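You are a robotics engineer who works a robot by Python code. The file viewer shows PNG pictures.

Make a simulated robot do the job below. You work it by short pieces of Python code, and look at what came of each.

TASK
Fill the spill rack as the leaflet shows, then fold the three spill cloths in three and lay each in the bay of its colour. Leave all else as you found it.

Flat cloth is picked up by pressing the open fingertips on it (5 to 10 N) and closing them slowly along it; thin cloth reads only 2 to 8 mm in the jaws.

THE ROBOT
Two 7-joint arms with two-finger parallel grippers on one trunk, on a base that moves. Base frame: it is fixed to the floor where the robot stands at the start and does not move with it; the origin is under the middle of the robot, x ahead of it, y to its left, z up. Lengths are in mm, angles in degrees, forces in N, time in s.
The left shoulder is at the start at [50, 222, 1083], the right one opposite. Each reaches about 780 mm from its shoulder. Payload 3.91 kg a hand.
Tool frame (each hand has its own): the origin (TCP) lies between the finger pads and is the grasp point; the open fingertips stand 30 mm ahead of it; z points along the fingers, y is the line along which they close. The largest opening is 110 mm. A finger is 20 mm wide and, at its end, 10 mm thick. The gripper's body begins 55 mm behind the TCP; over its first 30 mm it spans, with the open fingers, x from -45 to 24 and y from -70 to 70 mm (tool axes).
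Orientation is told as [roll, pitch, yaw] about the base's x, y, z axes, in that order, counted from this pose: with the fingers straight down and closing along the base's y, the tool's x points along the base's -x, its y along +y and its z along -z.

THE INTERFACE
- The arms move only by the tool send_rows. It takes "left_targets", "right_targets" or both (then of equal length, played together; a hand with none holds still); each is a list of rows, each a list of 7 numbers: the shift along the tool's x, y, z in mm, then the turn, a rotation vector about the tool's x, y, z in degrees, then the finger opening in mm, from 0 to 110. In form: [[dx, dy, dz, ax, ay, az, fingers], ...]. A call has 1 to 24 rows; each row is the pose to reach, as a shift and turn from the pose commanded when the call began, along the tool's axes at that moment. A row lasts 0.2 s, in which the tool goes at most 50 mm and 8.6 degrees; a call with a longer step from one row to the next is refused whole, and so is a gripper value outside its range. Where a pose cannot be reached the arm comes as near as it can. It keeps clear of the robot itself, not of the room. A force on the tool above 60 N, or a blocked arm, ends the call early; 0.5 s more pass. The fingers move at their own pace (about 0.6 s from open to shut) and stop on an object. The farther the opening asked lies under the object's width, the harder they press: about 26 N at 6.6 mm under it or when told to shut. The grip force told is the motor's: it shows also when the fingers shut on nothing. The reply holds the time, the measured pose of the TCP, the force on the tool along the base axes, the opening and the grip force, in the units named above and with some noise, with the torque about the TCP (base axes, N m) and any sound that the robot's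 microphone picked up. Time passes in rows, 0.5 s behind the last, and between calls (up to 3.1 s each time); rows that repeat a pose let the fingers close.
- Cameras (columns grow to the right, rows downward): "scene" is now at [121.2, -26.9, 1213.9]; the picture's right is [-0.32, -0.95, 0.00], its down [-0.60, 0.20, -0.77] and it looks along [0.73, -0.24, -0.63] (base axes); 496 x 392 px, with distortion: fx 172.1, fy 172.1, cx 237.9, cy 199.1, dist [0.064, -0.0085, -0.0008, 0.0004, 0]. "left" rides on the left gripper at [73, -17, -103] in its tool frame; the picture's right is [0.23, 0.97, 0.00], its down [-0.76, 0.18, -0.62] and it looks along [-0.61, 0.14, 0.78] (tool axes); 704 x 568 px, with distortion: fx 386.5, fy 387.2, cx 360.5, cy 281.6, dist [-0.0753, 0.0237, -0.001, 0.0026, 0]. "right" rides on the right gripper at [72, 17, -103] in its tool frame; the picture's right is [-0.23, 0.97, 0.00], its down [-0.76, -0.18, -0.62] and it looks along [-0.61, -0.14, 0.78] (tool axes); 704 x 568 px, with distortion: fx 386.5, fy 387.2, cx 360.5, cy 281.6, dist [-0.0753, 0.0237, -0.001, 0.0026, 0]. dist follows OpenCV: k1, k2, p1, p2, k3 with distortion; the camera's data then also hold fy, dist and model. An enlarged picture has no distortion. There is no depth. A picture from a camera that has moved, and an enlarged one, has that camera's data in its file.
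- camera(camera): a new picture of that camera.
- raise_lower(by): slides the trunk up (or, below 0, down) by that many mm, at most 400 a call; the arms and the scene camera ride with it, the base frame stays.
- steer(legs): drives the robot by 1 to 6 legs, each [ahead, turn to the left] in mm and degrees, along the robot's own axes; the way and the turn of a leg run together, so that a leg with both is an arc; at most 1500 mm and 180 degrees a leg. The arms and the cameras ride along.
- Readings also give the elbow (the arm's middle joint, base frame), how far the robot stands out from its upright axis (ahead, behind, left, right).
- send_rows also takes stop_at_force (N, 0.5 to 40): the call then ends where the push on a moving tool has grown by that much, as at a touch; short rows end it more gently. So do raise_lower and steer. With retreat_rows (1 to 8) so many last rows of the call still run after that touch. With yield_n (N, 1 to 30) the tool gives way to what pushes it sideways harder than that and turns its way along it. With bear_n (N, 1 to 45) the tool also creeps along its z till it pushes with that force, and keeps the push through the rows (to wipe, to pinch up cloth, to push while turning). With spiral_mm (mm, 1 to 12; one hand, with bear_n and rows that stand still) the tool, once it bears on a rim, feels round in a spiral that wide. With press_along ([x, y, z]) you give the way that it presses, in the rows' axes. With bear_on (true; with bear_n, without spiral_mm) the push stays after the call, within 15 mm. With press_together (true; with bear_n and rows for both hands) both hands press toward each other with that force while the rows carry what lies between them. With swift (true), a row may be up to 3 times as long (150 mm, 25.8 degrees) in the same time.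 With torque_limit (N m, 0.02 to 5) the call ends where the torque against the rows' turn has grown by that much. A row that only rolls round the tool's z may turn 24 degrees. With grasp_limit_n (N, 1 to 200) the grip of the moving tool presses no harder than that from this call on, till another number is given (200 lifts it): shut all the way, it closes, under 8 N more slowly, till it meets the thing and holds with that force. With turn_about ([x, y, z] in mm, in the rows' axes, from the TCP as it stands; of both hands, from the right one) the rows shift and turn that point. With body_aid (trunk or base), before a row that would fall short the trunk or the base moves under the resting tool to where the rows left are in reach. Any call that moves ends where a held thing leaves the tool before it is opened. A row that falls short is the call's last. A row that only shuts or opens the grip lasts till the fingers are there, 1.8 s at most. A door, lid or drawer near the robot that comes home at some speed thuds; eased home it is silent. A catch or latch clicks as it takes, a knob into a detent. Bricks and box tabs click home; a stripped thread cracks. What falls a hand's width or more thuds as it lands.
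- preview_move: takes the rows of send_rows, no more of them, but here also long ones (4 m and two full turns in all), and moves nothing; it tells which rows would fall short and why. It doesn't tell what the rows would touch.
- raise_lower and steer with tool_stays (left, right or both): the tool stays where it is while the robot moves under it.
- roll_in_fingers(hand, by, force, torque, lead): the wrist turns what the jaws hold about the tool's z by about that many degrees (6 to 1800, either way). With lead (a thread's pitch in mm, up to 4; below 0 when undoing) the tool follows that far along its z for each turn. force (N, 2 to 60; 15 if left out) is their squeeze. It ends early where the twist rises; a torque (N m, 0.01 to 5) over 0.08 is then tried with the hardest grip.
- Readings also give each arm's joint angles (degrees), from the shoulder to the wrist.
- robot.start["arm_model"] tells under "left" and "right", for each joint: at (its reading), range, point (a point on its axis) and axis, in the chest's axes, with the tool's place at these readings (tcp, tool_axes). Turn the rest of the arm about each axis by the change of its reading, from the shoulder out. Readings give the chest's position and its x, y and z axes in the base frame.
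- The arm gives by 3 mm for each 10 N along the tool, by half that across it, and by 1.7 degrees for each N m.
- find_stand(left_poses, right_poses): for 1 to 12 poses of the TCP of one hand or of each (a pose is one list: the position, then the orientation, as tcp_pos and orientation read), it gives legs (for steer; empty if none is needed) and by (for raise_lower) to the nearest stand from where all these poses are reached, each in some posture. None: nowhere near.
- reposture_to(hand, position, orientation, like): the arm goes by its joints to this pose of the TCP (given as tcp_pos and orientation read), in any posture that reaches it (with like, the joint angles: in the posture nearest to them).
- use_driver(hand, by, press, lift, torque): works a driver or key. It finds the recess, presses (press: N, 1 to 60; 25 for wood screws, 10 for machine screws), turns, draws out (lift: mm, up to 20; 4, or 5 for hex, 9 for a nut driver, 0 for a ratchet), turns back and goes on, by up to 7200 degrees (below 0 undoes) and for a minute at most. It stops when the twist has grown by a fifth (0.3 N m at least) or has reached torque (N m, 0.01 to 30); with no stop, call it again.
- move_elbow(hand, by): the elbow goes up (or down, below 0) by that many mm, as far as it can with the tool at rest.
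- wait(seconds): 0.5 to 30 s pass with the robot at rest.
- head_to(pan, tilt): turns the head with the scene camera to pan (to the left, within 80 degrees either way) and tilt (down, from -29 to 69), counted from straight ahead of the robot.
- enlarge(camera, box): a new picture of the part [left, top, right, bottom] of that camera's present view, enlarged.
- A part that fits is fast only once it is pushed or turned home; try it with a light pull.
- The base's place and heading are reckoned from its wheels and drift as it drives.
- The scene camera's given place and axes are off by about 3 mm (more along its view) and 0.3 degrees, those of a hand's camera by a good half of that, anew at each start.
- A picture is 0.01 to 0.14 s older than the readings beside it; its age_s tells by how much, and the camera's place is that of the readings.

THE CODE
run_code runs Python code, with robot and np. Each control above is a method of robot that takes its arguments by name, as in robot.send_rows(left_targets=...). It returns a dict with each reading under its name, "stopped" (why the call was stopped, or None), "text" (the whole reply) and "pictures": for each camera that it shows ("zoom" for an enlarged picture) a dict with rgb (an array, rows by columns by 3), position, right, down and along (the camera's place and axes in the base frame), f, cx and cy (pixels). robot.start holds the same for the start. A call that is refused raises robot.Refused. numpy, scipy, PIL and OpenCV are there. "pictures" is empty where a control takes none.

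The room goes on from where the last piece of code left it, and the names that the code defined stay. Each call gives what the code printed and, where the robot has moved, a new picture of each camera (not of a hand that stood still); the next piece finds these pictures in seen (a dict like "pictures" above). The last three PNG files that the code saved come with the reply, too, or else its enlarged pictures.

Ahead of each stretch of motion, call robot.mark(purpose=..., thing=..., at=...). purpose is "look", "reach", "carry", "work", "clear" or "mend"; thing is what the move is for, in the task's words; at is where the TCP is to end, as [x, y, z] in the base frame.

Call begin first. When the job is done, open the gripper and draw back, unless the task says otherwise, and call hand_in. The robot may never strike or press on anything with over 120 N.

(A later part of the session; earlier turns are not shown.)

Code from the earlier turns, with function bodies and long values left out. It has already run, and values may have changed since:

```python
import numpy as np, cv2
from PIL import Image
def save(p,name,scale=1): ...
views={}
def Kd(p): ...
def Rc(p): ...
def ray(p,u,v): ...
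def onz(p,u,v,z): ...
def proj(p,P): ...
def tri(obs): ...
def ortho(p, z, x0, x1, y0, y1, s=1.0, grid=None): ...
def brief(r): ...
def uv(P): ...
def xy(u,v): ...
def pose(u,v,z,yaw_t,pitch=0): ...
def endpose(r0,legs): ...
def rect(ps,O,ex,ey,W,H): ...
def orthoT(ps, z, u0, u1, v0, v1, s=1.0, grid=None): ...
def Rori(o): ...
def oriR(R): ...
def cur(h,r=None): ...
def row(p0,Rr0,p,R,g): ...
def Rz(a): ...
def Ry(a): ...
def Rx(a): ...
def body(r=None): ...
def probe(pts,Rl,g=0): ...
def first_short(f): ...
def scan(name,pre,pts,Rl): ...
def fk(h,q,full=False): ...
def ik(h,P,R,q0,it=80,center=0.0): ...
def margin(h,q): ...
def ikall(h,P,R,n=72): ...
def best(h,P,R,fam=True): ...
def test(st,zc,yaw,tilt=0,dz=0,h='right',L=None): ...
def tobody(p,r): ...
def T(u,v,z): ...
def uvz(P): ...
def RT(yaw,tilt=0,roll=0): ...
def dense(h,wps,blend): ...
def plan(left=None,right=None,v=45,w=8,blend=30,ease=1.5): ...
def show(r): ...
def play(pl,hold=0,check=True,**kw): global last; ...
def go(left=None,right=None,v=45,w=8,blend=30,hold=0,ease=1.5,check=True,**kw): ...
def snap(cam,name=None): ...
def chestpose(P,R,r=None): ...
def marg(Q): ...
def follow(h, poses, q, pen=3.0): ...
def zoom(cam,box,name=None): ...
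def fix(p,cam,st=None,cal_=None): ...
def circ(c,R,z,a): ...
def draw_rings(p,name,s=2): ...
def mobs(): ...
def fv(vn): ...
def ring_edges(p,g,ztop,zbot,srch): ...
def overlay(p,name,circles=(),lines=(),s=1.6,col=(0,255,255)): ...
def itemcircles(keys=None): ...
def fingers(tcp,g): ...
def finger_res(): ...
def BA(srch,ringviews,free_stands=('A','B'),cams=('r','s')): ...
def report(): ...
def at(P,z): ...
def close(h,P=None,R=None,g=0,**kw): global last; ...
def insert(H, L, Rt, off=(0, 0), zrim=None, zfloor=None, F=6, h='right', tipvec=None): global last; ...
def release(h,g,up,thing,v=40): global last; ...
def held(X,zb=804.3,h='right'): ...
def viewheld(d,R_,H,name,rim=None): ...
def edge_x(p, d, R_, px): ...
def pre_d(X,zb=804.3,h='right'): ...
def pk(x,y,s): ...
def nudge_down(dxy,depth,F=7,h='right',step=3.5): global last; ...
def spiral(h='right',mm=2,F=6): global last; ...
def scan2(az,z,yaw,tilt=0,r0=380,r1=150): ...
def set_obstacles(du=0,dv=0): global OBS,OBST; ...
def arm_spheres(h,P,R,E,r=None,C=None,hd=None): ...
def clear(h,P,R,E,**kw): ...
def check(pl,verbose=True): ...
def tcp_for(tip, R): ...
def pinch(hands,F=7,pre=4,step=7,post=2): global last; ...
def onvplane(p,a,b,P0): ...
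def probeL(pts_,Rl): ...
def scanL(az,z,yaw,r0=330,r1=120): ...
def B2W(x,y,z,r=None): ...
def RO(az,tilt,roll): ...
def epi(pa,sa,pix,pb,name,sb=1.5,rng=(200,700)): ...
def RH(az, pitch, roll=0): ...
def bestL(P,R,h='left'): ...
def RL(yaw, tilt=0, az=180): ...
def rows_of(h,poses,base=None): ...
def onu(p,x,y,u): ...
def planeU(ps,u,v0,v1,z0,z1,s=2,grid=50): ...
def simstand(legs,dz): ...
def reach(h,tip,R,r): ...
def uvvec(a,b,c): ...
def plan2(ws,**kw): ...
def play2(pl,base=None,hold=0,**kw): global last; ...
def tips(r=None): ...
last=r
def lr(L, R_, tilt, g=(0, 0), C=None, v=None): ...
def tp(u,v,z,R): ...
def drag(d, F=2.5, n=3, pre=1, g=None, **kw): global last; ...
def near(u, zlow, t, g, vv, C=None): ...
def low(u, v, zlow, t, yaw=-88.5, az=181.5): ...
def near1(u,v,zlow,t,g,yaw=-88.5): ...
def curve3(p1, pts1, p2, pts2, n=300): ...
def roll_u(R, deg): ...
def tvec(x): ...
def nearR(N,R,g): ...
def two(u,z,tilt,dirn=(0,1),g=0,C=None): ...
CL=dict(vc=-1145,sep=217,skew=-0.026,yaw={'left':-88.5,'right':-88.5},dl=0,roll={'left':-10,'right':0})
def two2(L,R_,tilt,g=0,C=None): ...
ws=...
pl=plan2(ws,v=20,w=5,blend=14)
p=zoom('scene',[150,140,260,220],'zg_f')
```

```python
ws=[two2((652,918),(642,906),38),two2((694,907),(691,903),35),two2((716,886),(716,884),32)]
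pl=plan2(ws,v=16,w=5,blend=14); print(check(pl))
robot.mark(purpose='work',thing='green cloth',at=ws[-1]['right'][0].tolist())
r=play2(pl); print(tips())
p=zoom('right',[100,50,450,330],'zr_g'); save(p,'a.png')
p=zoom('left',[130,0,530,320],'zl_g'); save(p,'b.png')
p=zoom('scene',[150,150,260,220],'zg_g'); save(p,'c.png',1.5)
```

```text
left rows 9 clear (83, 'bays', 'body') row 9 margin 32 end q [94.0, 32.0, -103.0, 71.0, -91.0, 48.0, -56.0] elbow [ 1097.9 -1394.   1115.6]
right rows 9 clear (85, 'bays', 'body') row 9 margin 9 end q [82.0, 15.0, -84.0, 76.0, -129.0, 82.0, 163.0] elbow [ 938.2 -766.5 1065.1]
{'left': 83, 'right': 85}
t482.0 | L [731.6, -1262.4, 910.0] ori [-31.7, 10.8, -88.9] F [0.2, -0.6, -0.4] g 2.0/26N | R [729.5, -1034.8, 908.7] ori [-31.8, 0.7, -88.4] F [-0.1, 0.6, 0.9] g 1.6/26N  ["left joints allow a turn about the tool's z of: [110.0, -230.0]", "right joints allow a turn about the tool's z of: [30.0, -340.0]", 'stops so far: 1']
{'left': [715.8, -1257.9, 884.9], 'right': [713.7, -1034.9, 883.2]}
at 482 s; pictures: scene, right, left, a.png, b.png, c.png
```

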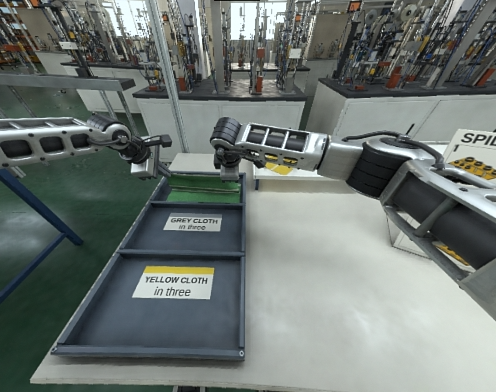

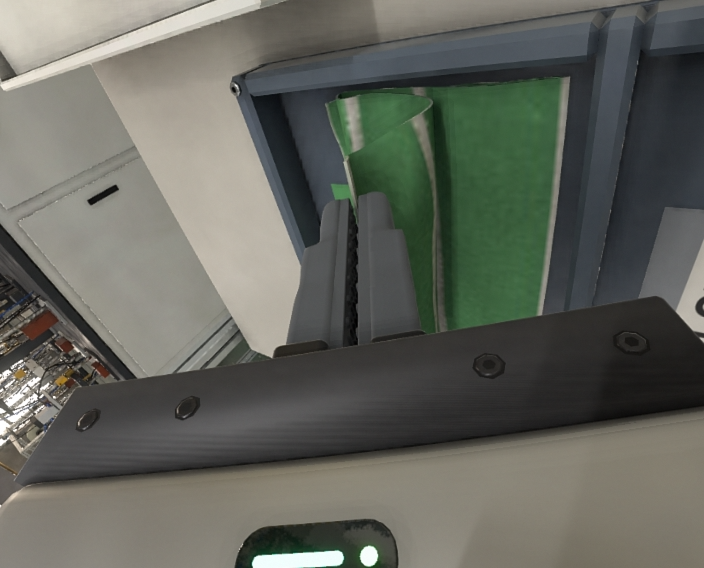

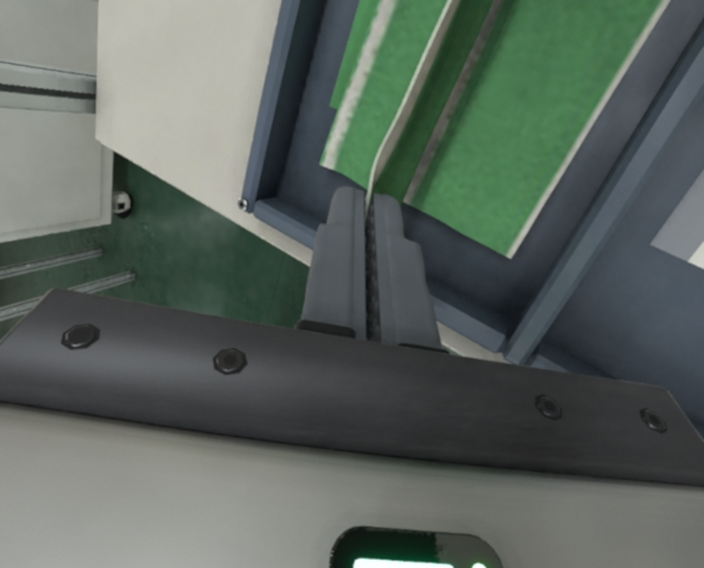

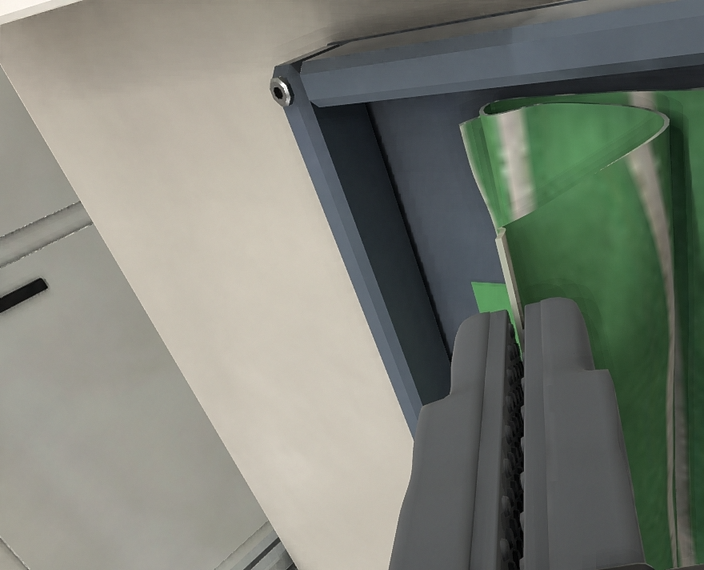

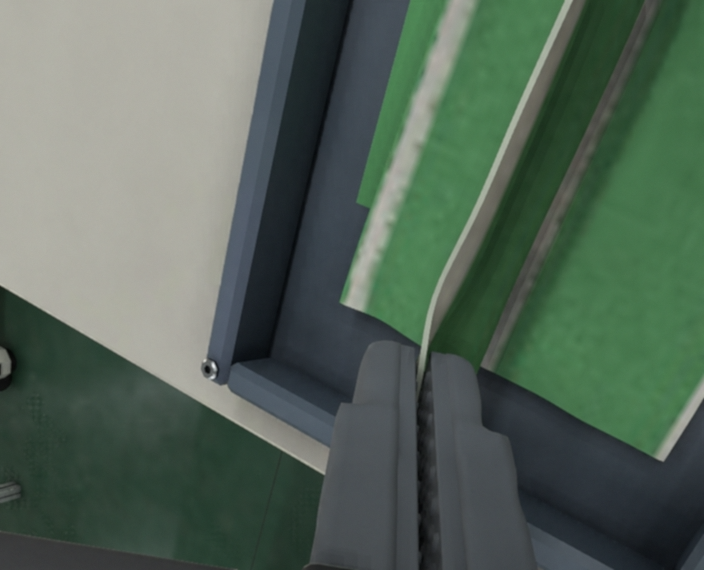

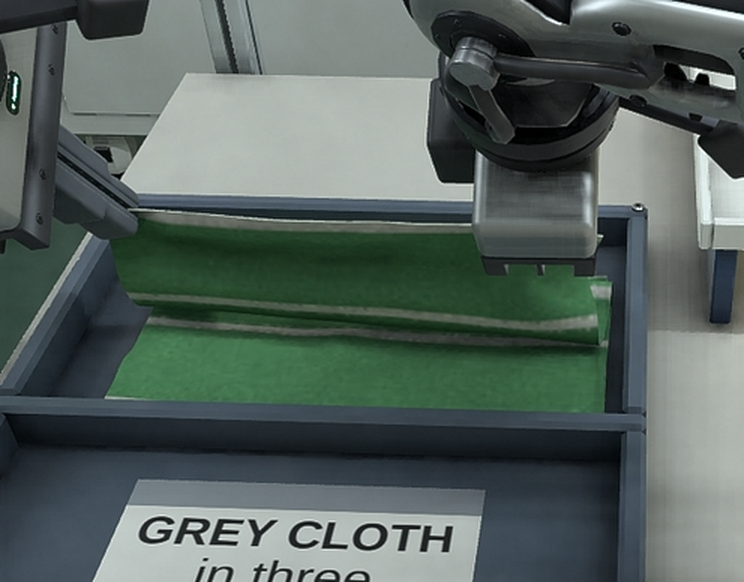

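```python
ws=[two2((730,878),(733,892),30),two2((752,856),(760,870),27),two2((770,835),(781,847),24)]
pl=plan2(ws,v=16,w=5,blend=14); print(check(pl))
robot.mark(purpose='work',thing='green cloth',at=ws[-1]['right'][0].tolist())
r=play2(pl); print(tips())
p=zoom('right',[130,50,480,330],'zr_g'); save(p,'a.png')
p=zoom('left',[130,0,530,320],'zl_g'); save(p,'b.png')
p=zoom('scene',[150,150,260,220],'zg_g'); save(p,'c.png',1.5)
```

```text
left rows 7 clear (45, 'bays', 'body') row 7 margin 37 end q [94.0, 36.0, -110.0, 79.0, -88.0, 48.0, -54.0] elbow [ 1110.9 -1410.5  1111.1]
right rows 7 clear (75, 'bays', 'body') row 7 margin 4 end q [78.0, 18.0, -83.0, 86.0, -125.0, 88.0, 168.0] elbow [ 940.5 -755.2 1040.7]
{'left': 45, 'right': 75}
t483.8 | L [783.5, -1258.9, 861.9] ori [-23.9, 10.2, -88.4] F [-0.1, 0.1, 0.3] g 2.0/26N | R [793.7, -1038.4, 874.7] ori [-24.2, 0.5, -88.7] F [0.7, -0.1, 0.4] g 1.6/26N  ["left joints allow a turn about the tool's z of: [110.0, -240.0]", "right joints allow a turn about the tool's z of: [30.0, -350.0]", 'stops so far: 1']
{'left': [771.2, -1254.4, 834.9], 'right': [781.4, -1038.4, 847.3]}
at 484 s; pictures: scene, right, left, a.png, b.png, c.png
```

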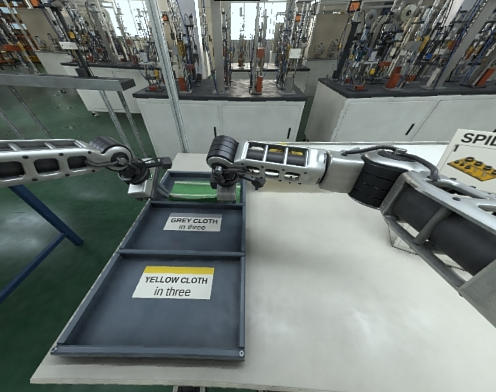

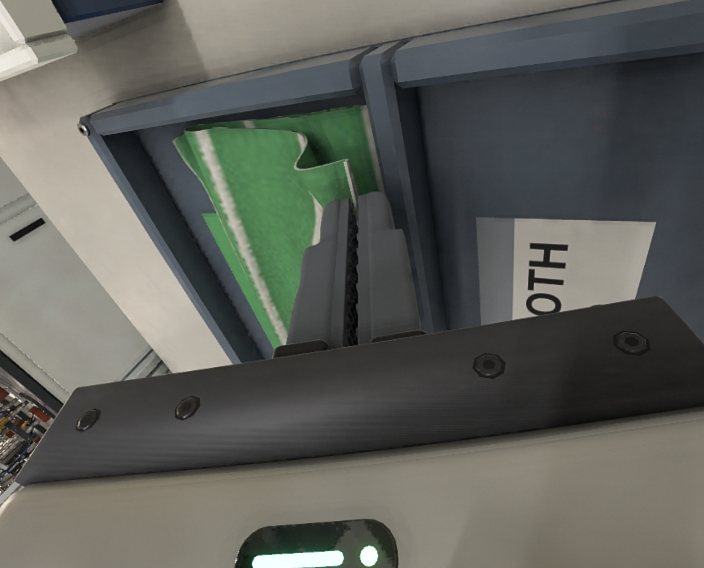

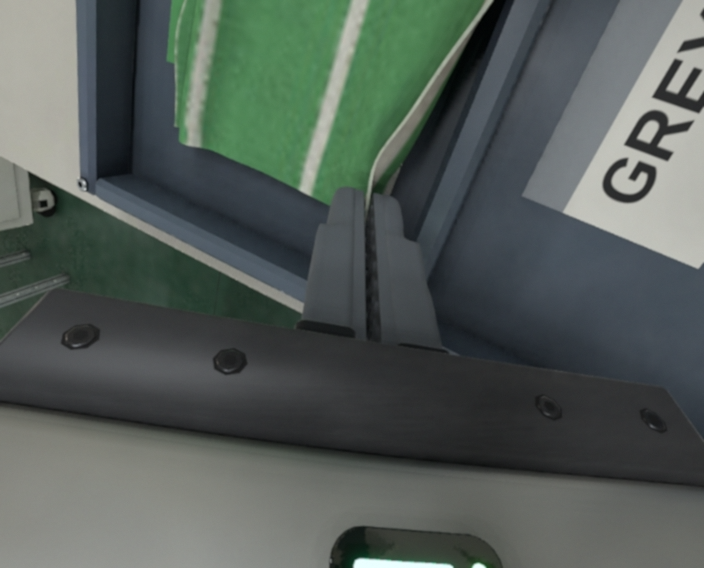

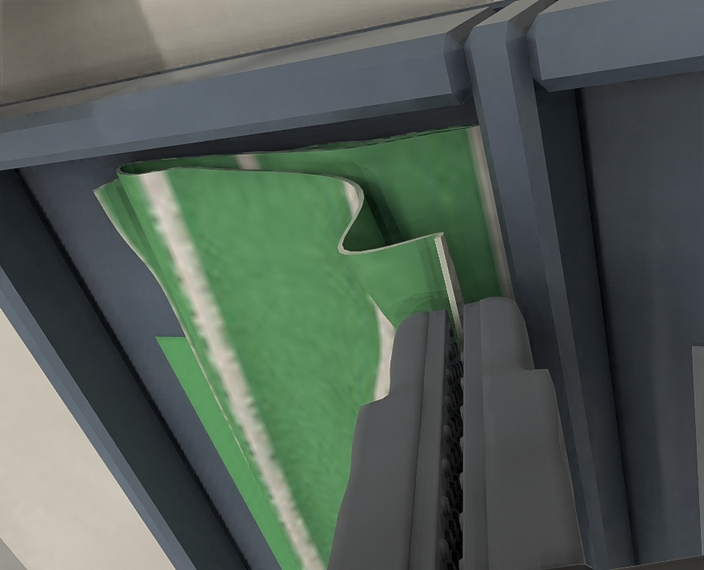

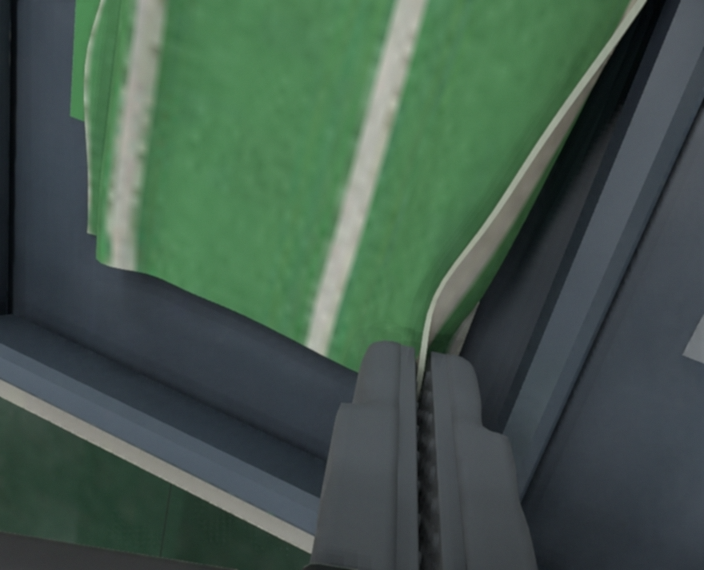

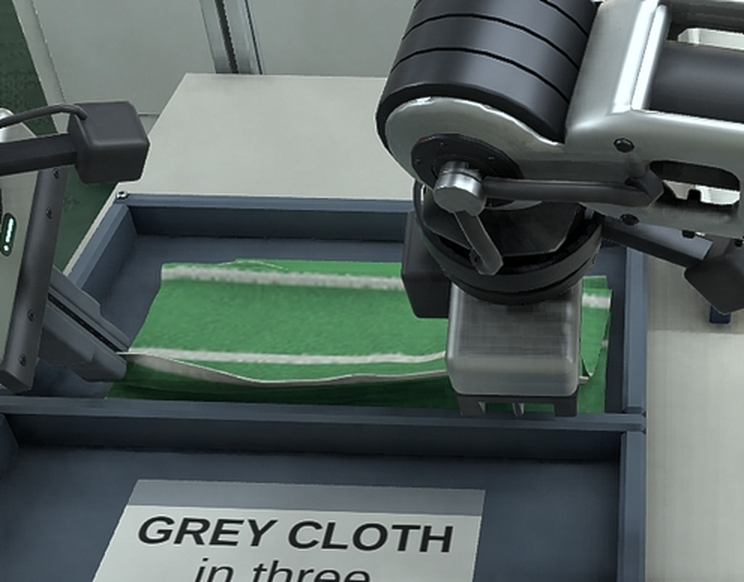

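```python
pr_=snap('right','r_e'); pl_=snap('left','l_e'); p=zoom('scene',[158,165,250,212],'zg_e')
for n,(k,c) in enumerate((('zg_e','s'),('r_e','r'),('l_e','l'))):
    im=orthoT([fix(views[k],c)],812,610,830,-1310,-970,2.6,20); Image.fromarray(im).save('abc'[n]+'.png')
for k,c in (('zg_e','s'),('r_e','r'),('l_e','l')): print(k,uvz(views[k]['position']))
```

```text
zg_e [1204.3 -986.4 1226.4]
r_e [ 850.4 -964.2  961.6]
l_e [  805.8 -1206.1   975.7]
at 484 s; pictures: a.png, b.png, c.png
```

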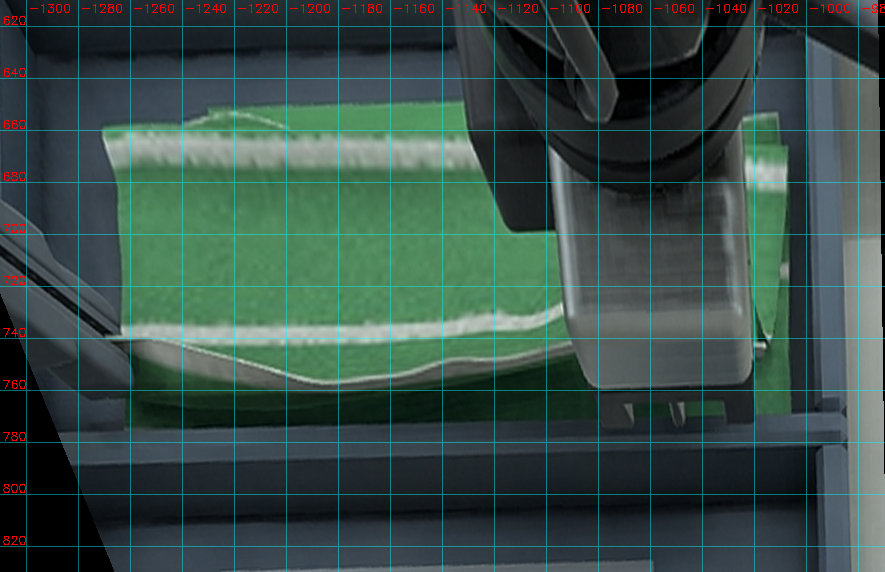

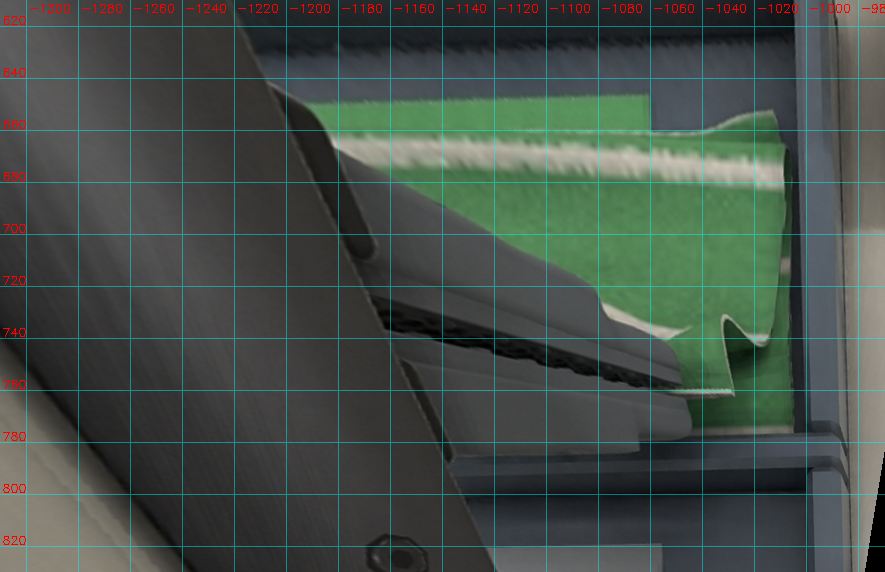

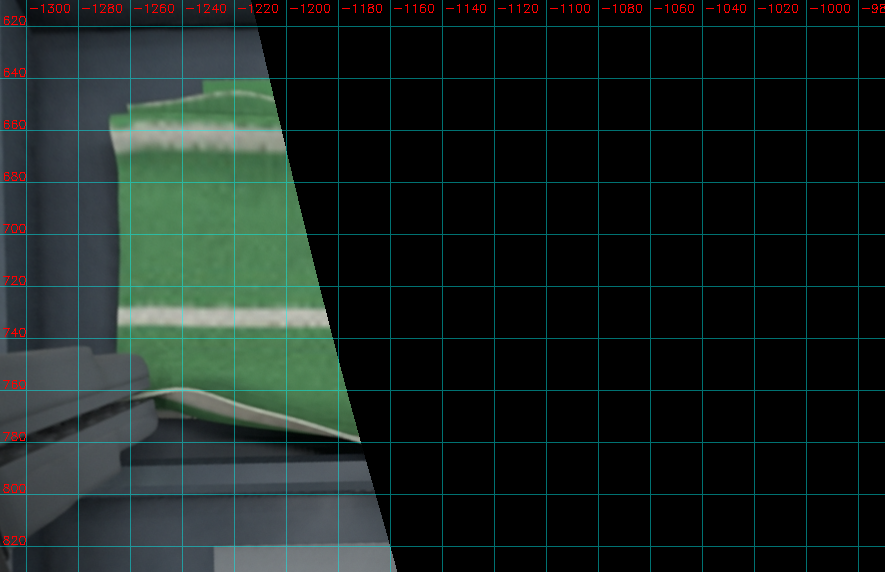

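```python
p=zoom('scene',[222,180,252,204],'zs_c'); save(p,'a.png')
p=zoom('right',[280,120,400,220],'zr_c'); save(p,'b.png')
p=zoom('left',[310,130,440,240],'zl_c'); save(p,'c.png')
```

```text
at 484 s; pictures: a.png, b.png, c.png
```

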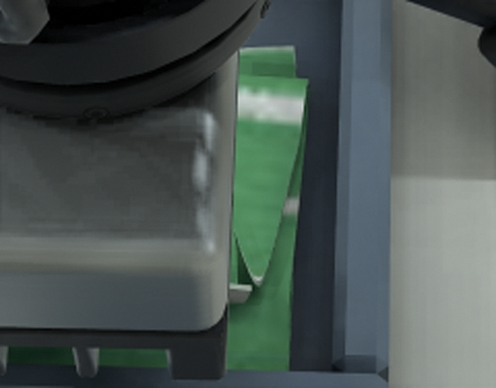

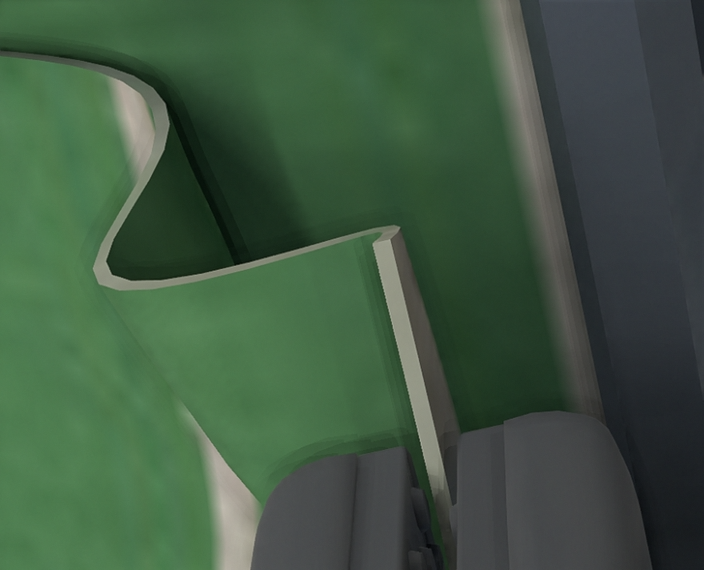

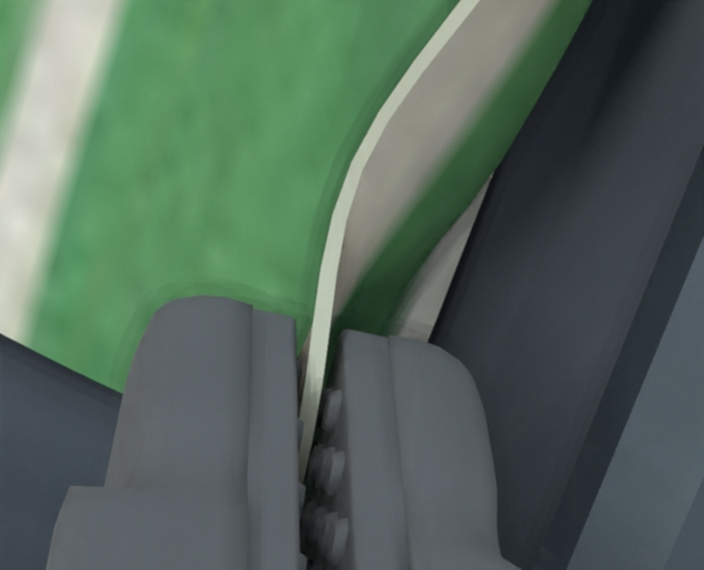

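```python
S=fix(views['zs_c'],'s'); Rr_=fix(views['zr_c'],'r')
for nm,a,b in (('corner',(250,286),(385,241)),('bend1',(259,286),(166,115))):
    X,e=tri([(S,*a),(Rr_,*b)]); P,Rm=cur('right'); print(nm,uvz(X),e,(Rm.T@(X-P)).round(1))
# on finger plane
def onplane(p,x,y,P0,n):
    r=ray(p,x,y); o=np.array(p['position'],float); return o+r*((P0-o)@n)/(r@n)
P,Rm=cur('right')
for xx in (0,):
    X=onplane(S,250,286,P,Rm[:,1]); print('scene on finger plane',uvz(X),(Rm.T@(X-P)).round(1))
print(uvvec(1,0,0), [uvz(P+Rm[:,i]*10)-uvz(P) for i in range(3)])
```

```text
corner [  782.6 -1013.1   848.3] [0.2, 0.2] [25.3  1.3 28.6]
bend1 [  750.1 -1013.9   820.3] [1.1, 1.1] [ 25.  -16.9  67.5]
scene on finger plane [  780.1 -1013.2   845.9] [25.3  0.  31.8]
[ 0.96682339 -0.25544576  0.        ] [array([-0.2, 10. ,  0.1]), array([ 9.1,  0.2, -4.1]), array([-4.1,  0. , -9.1])]
at 484 s; pictures: none, as the robot has not moved
```

```python
CL.update(vc=-1147,sep=221)
ws=[two2((802,850),(802,852),30),two2((829,844),(825,839),38)]
pl=plan2(ws,v=16,w=5,blend=12); print(check(pl))
for t in (30,38,45):
    R=RL(-88.5,t,180); print(t,reach('right',T(825,-1036,839),R,last),reach('right',T(808,-1020,835),R,last))
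print(last['right_joint angles'])
```

```text
left rows 6 clear (33, 'bays', 'body') row 6 margin 33 end q [96.0, 52.0, -114.0, 108.0, -123.0, 40.0, -23.0] elbow [ 1175.1 -1460.   1111.2]
right rows 6 clear (37, 'bays', 'body') row 6 margin 3 end q [56.0, 16.0, -70.0, 104.0, -159.0, 102.0, 169.0] elbow [ 978.2 -755.8  944.8]
{'left': 33, 'right': 37}
30 (408, 13, [115, 4, -133, 100, -103, 54, -159]) (411, 11, [115, 6, -136, 99, -104, 51, -161])
38 (393, 20, [107, 8, -126, 104, -120, 67, -152]) (395, 18, [108, 11, -128, 103, -121, 64, -154])
45 (384, 23, [101, 10, -122, 106, -132, 77, -149]) (386, 22, [102, 12, -125, 106, -133, 74, -150])
[78.9, 17.0, -84.6, 86.2, -124.6, 87.2, 169.0]
at 484 s; pictures: none, as the robot has not moved
```

```python
ws=[two2((802,850),(802,852),30),two2((829,843),(825,838),35)]
pl=plan2(ws,v=16,w=5,blend=12); print(check(pl))
robot.mark(purpose='mend',thing='green cloth',at=ws[-1]['right'][0].tolist())
r=play2(pl); print(tips(),last['right_joint angles'])
p=zoom('right',[200,60,480,290],'zr_g'); save(p,'a.png')
p=zoom('scene',[150,150,260,230],'zg_g'); save(p,'c.png',1.5)
```

```text
left rows 6 clear (36, 'bays', 'body') row 6 margin 31 end q [98.0, 50.0, -116.0, 106.0, -116.0, 40.0, -27.0] elbow [ 1168.6 -1455.5  1120.7]
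right rows 6 clear (43, 'bays', 'body') row 6 margin 3 end q [58.0, 16.0, -69.0, 102.0, -155.0, 102.0, 168.0] elbow [ 975.  -756.4  950.2]
{'left': 36, 'right': 43}
t485.6 | L [845.5, -1264.1, 867.6] ori [-34.6, 10.9, -89.3] F [-0.1, 1.4, -0.4] g 2.0/26N | R [841.3, -1033.4, 863.4] ori [-34.8, 0.9, -88.5] F [0.2, -0.4, -0.1] g 1.6/26N  ["left joints allow a turn about the tool's z of: [160.0, -210.0]", "right joints allow a turn about the tool's z of: [10.0, -360.0]", 'stops so far: 1']
{'left': [828.4, -1259.6, 843.4], 'right': [824.2, -1033.4, 838.8]} [62.1, 17.2, -74.5, 102.3, -150.4, 99.5, 172.2]
at 486 s; pictures: scene, right, left, a.png, c.png
```

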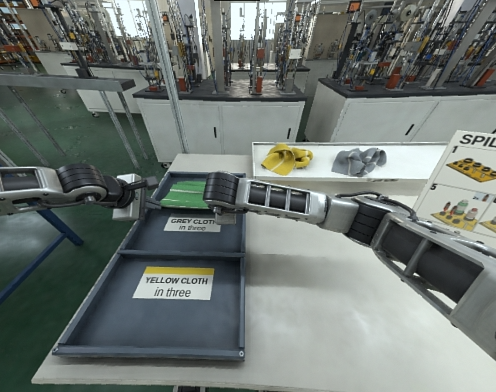

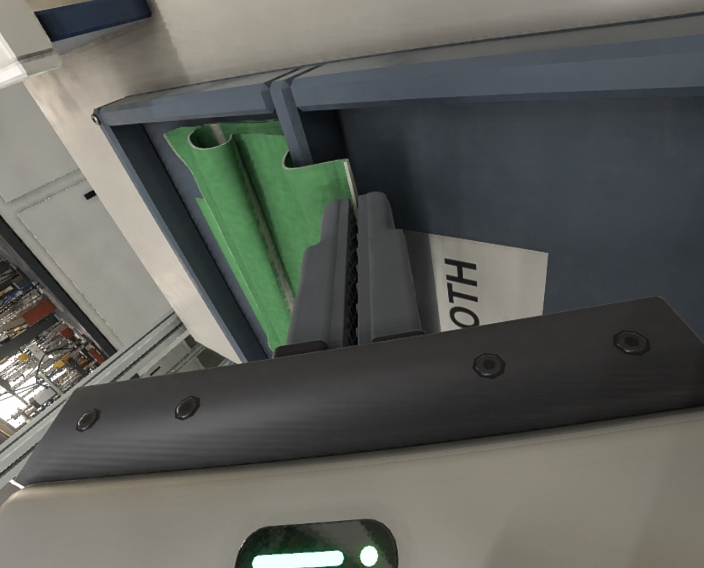

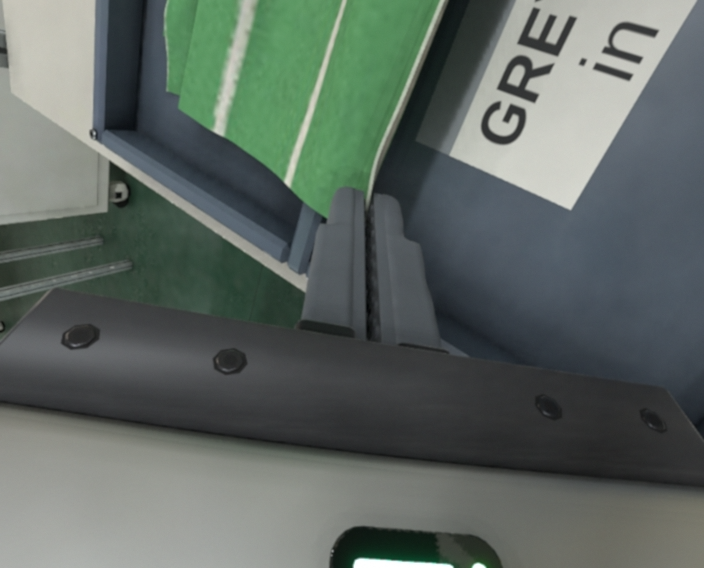

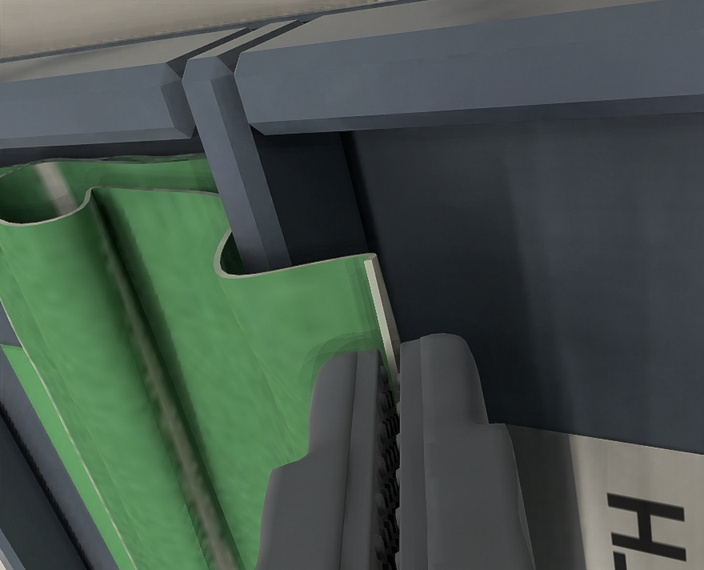

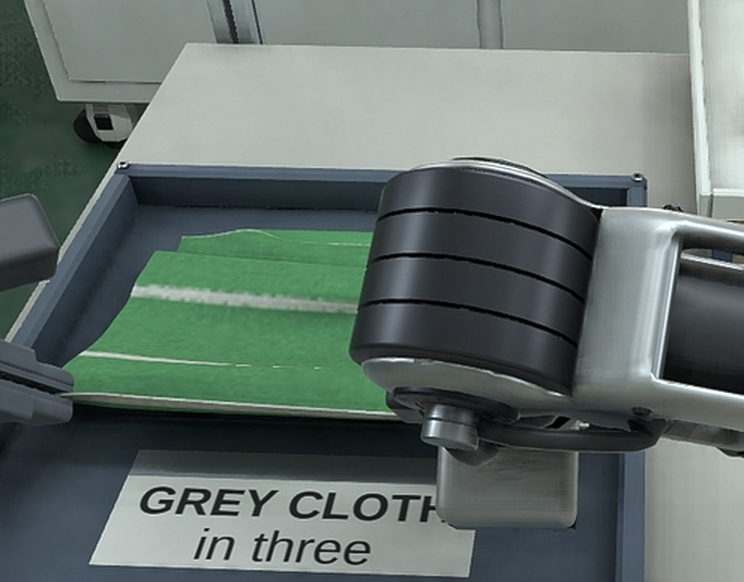

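```python
R=RL(-88.5,34,180)
tgt=tp(821,-1019,836,R)
robot.mark(purpose='reach',thing='green cloth',at=tgt.tolist())
P,Rm=cur('right')
poses=[(P,Rm,16),(P,Rm,30),(P+(tgt-P)*0.35,Rm,32),(P+(tgt-P)*0.75,R,32),(tgt,R,32)]
r=play2({'right':poses}); print(tips(),last['right_joint angles'])
p=zoom('right',[220,80,460,270],'zr_g'); save(p,'a.png')
```

```text
t487.4 | L [845.3, -1264.6, 867.9] ori [-34.6, 10.9, -89.2] F [0.6, 0.0, -0.6] g 2.0/26N | R [838.1, -1019.2, 860.5] ori [-33.9, 0.6, -88.8] F [-0.6, 0.2, -0.1] g 31.8/0N  ["right joints allow a turn about the tool's z of: [10.0, -360.0]", 'stops so far: 1']
{'left': [828.2, -1260.2, 843.7], 'right': [821.3, -1019.3, 835.6]} [61.3, 20.1, -73.7, 103.9, -149.6, 98.6, 171.6]
at 487 s; pictures: scene, right, a.png
```

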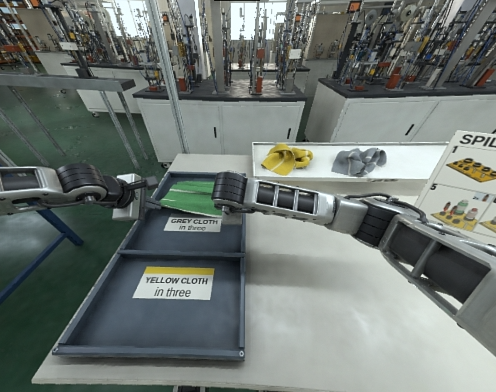

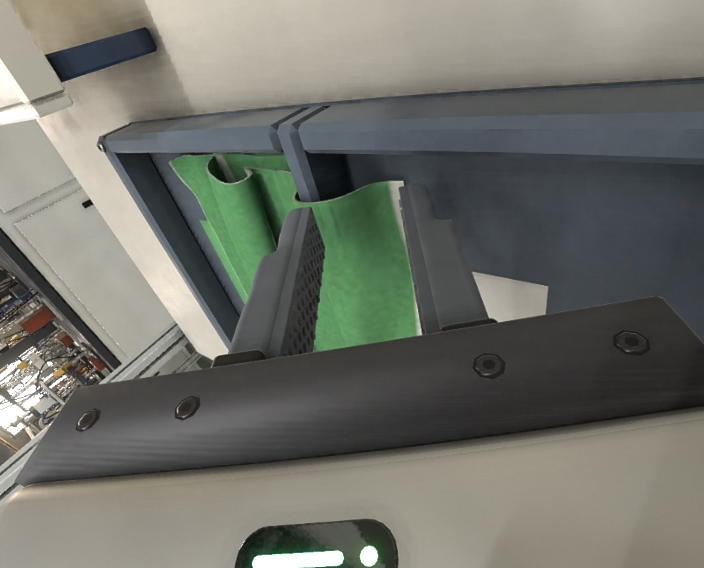

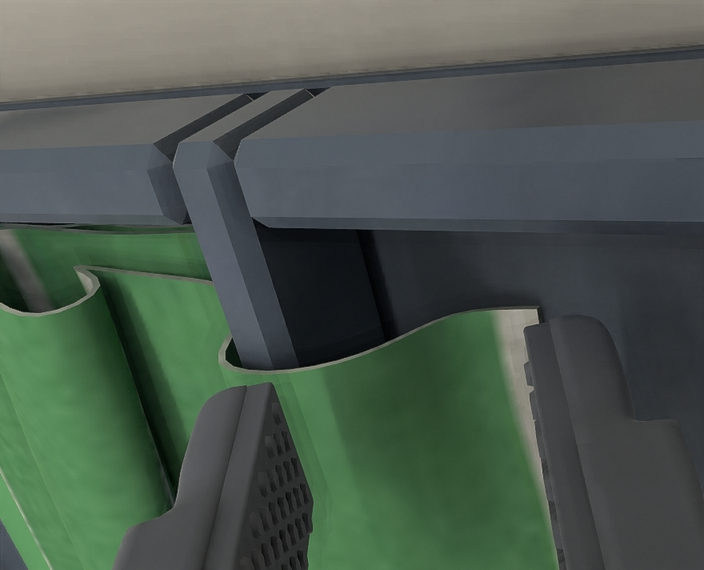

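```python
Rr_=fix(views['zr_g'],'r'); print(uvz(Rr_['position']))
def onv(p,x,y,v): return uvz(onplane(p,x,y,T(0,v,0),uvvec(0,1,0)))
for v in (-1008,-1012):
    print(v,[onv(Rr_,*q,v)[[0,2]].round().tolist() for q in ((540,309),(490,309),(440,320),(380,345),(300,370),(240,372),(222,350))])
P,Rm=cur('right')
for y in (-16,16):
    X=P+Rm@[10,y,30]; print(uvz(X),proj(Rr_,X[None]).round())
print([uvz(onz(Rr_,*q,832)).round().tolist() for q in ((175,165),(213,147),(252,365),(290,365))])
p=zoom('scene',[185,195,235,228],'zg_g'); save(p,'c.png',1.5)
```

```text
[ 907.6 -945.3  936.3]
-1008 [[836.0, 823.0], [829.0, 824.0], [824.0, 828.0], [819.0, 836.0], [812.0, 844.0], [804.0, 847.0], [796.0, 842.0]]
-1012 [[831.0, 816.0], [824.0, 817.0], [818.0, 821.0], [814.0, 830.0], [806.0, 838.0], [797.0, 841.0], [789.0, 836.0]]
[  807.8 -1009.7   844.6] [[277. 379.]]
[  834.4 -1009.    826.8] [[516. 328.]]
[[787.0, -986.0, 832.0], [796.0, -984.0, 832.0], [790.0, -1017.0, 832.0], [798.0, -1016.0, 832.0]]
at 487 s; pictures: c.png
```

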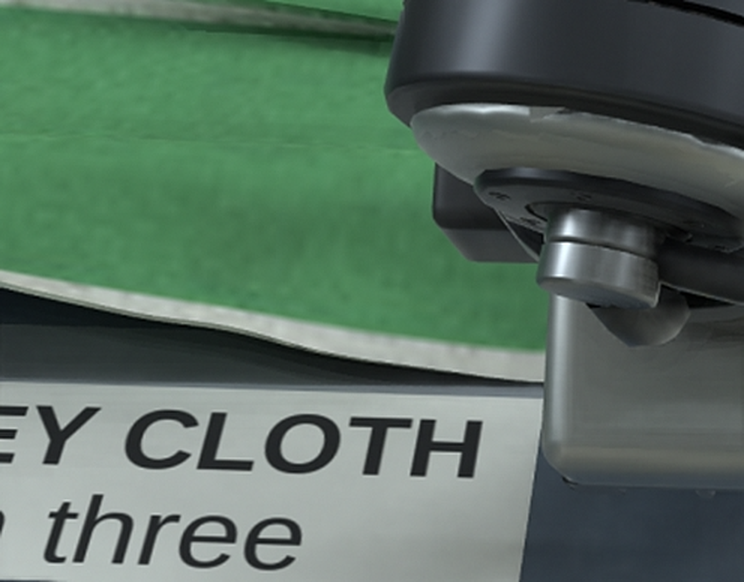

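```python
ps=zoom('scene',[185,195,235,228],'zs_h'); pr_=zoom('right',[340,160,460,340],'zr_h'); save(pr_,'a.png'); save(ps,'b.png')
print(pr_['rgb'].shape,ps['rgb'].shape)
```

```text
(570, 704, 3) (388, 496, 3)
at 487 s; pictures: a.png, b.png
```

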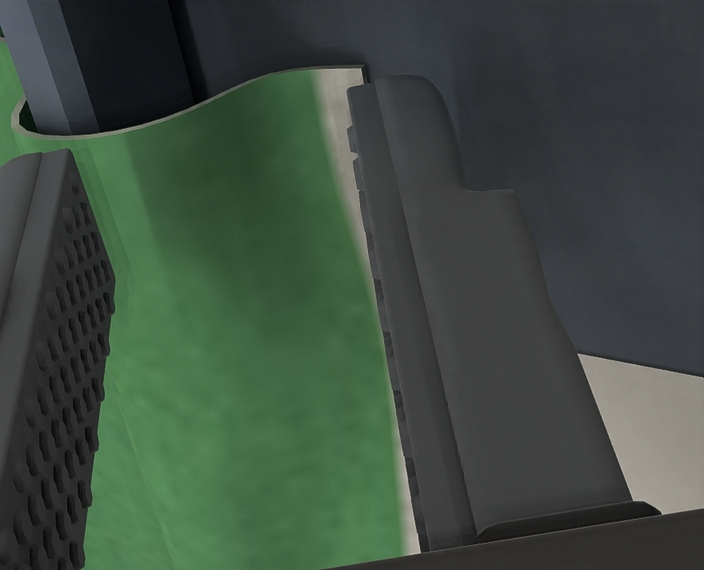

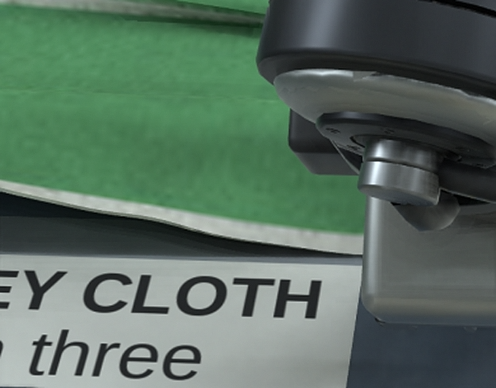

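```python
R1=RL(-88.5,28,180); R2=RL(-88.5,16,180)
wps=[(tp(815,-1021,860,R1),R1,22),(tp(768,-1028,856,R2),R2,6),(tp(759,-1030,820,R2),R2,6)]
pl=plan(right=wps,v=26,w=6,blend=14); print(check(pl))
pr_=snap('right','r_e'); im=orthoT([fix(pr_,'r')],812,610,870,-1200,-970,2.6,20); Image.fromarray(im).save('a.png')
```

```text
right rows 6 clear (54, 'bays', 'body') row 6 margin 5 end q [63.0, 11.0, -61.0, 73.0, -137.0, 95.0, 150.0] elbow [ 962.1 -784.1  980.4]
{'right': 54}
at 487 s; pictures: a.png
```

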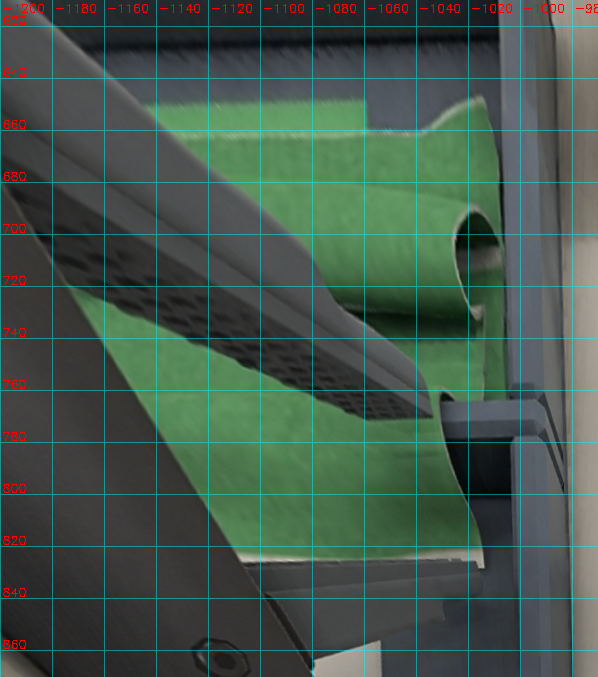

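```python
wps=[(tp(815,-1021,860,R1),R1,22),(tp(768,-1028,856,R2),R2,6),(tp(759,-1030,817,R2),R2,6)]
pl=plan(right=wps,v=26,w=6,blend=14)
robot.mark(purpose='mend',thing='green cloth',at=tp(737,-1030,812,R2).tolist())
r=play2(pl); print(tips())
r=drag({'right':(-22,0)},F=3,n=4,pre=3); print(tips())
p=zoom('right',[200,60,560,350],'zr_g'); save(p,'a.png')
p=zoom('scene',[150,160,260,230],'zg_g'); save(p,'c.png',1.5)
```

```text
t489.0 | L [845.2, -1264.4, 868.0] ori [-34.6, 10.9, -89.2] F [0.2, 0.5, 1.0] g 2.0/26N | R [766.7, -1029.4, 844.4] ori [-16.1, 0.4, -88.6] F [0.4, 0.4, 0.1] g 5.7/0N  ["right joints allow a turn about the tool's z of: [30.0, -330.0]", 'stops so far: 1']
{'left': [828.1, -1260.0, 843.8], 'right': [758.4, -1029.4, 815.6]}
t491.0 | L [845.5, -1264.5, 868.1] ori [-34.6, 10.9, -89.2] F [-0.7, 0.8, -1.1] g 2.0/26N | R [746.4, -1028.7, 840.1] ori [-16.2, 0.3, -88.6] F [0.8, -0.5, 4.5] g 5.6/0N  ["right joints allow a turn about the tool's z of: [40.0, -330.0]", 'stops so far: 1']
{'left': [828.4, -1260.1, 843.9], 'right': [738.1, -1028.7, 811.3]}
at 491 s; pictures: scene, right, a.png, c.png
```

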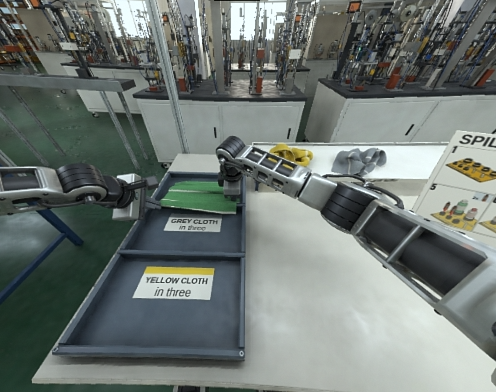

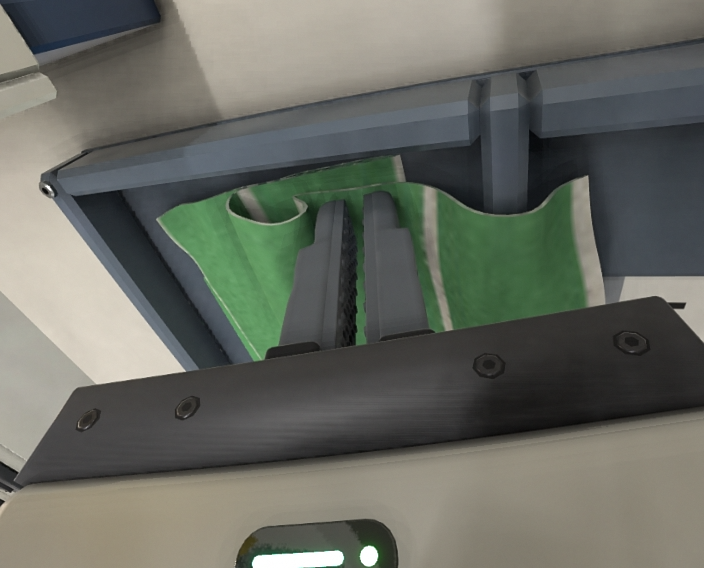

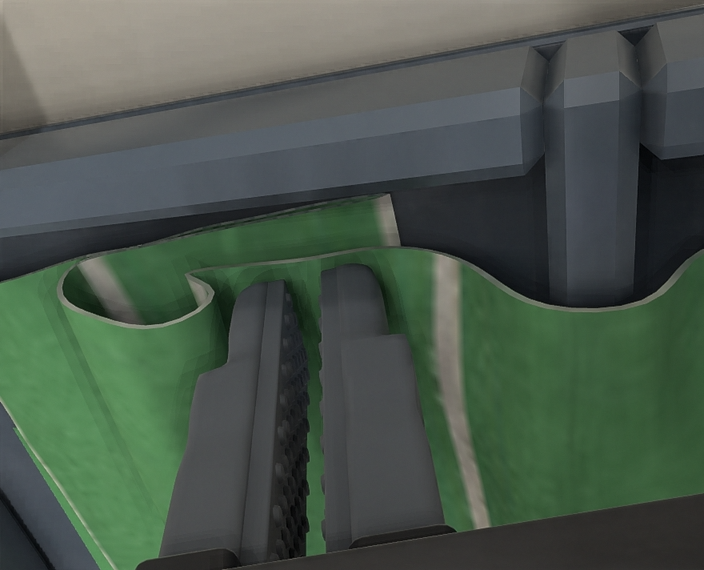

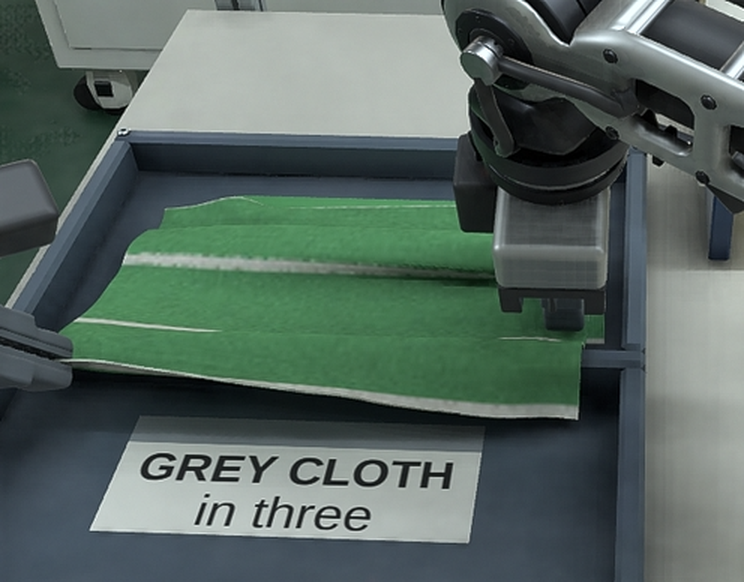

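```python
ps=zoom('scene',[215,198,250,225],'zs_h'); pr_=zoom('right',[450,140,650,310],'zr_h'); save(pr_,'a.png'); save(ps,'b.png')
```

```text
at 491 s; pictures: a.png, b.png
```

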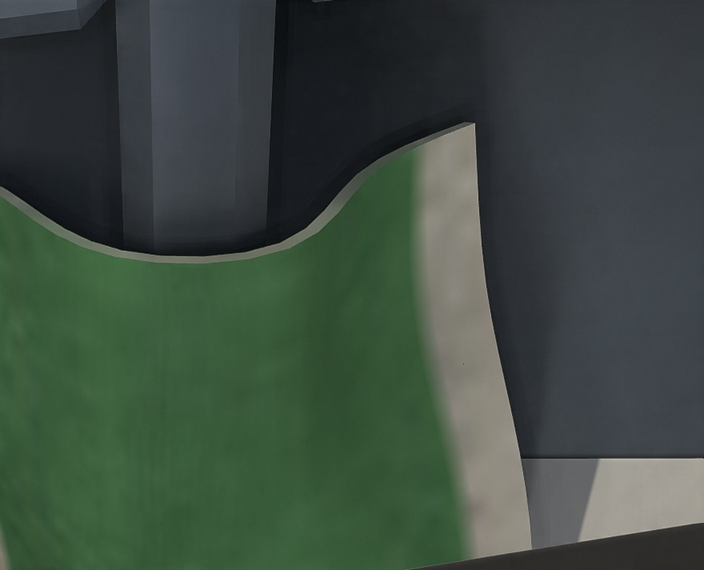

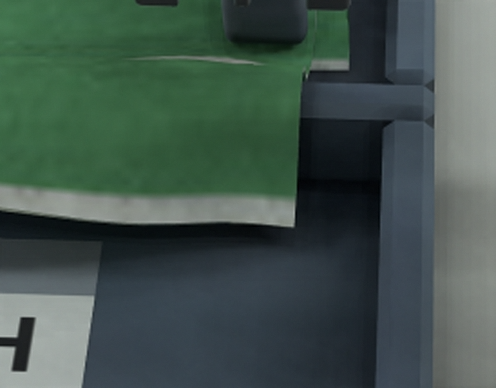

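```python
S=fix(views['zs_h'],'s'); Rr_=fix(views['zr_h'],'r')
for nm,a,b in (('corner',(295,227),(475,123)),('stripe',(296,198),(418,148))):
    X,e=tri([(S,*a),(Rr_,*b)]); print(nm,uvz(X),e)
for x in curve3(S,[(250,225),(200,223),(150,225),(100,222),(50,217)],Rr_,[(475,123),(478,200),(486,280),(503,370),(521,455),(532,548)]): print(x)
print([onv(Rr_,*q,-1017)[[0,2]].round().tolist() for q in ((475,123),(418,148),(370,172),(320,225),(270,250),(180,262),(100,250),(0,188))])
```

```text
corner [  814.3 -1015.7   808.4] [0.7, 0.7]
stripe [  809.1 -1015.7   812.7] [0.6, 0.6]
([815.7, -1025.5, 809.3], 0.0, 63)
([818.3, -1036.8, 812.0], 0.0, 142)
([821.6, -1048.0, 813.9], 0.0, 213)
([824.2, -1059.1, 817.0], 0.0, 283)
([824.8, -1068.3, 815.1], 3.4, 299)
[[814.0, 807.0], [809.0, 812.0], [805.0, 816.0], [800.0, 825.0], [796.0, 829.0], [788.0, 830.0], [782.0, 828.0], [771.0, 815.0]]
at 491 s; pictures: none, as the robot has not moved
```

```python
r=drag({'right':(-12,0)},F=3,n=3,pre=0); print(tips())
ps=zoom('scene',[215,198,250,225],'zs_h'); pr_=zoom('right',[450,140,650,310],'zr_h'); save(pr_,'a.png'); save(ps,'b.png')
```

```text
t492.1 | L [845.5, -1264.5, 868.1] ori [-34.6, 10.9, -89.2] F [0.3, 0.3, -0.1] g 2.0/26N | R [732.9, -1028.9, 839.7] ori [-16.1, 0.3, -88.6] F [0.7, -0.3, 2.9] g 5.7/0N  ["right joints allow a turn about the tool's z of: [40.0, -320.0]", 'stops so far: 1']
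{'left': [828.4, -1260.1, 843.9], 'right': [724.6, -1029.0, 810.9]}
at 492 s; pictures: scene, right, a.png, b.png
```

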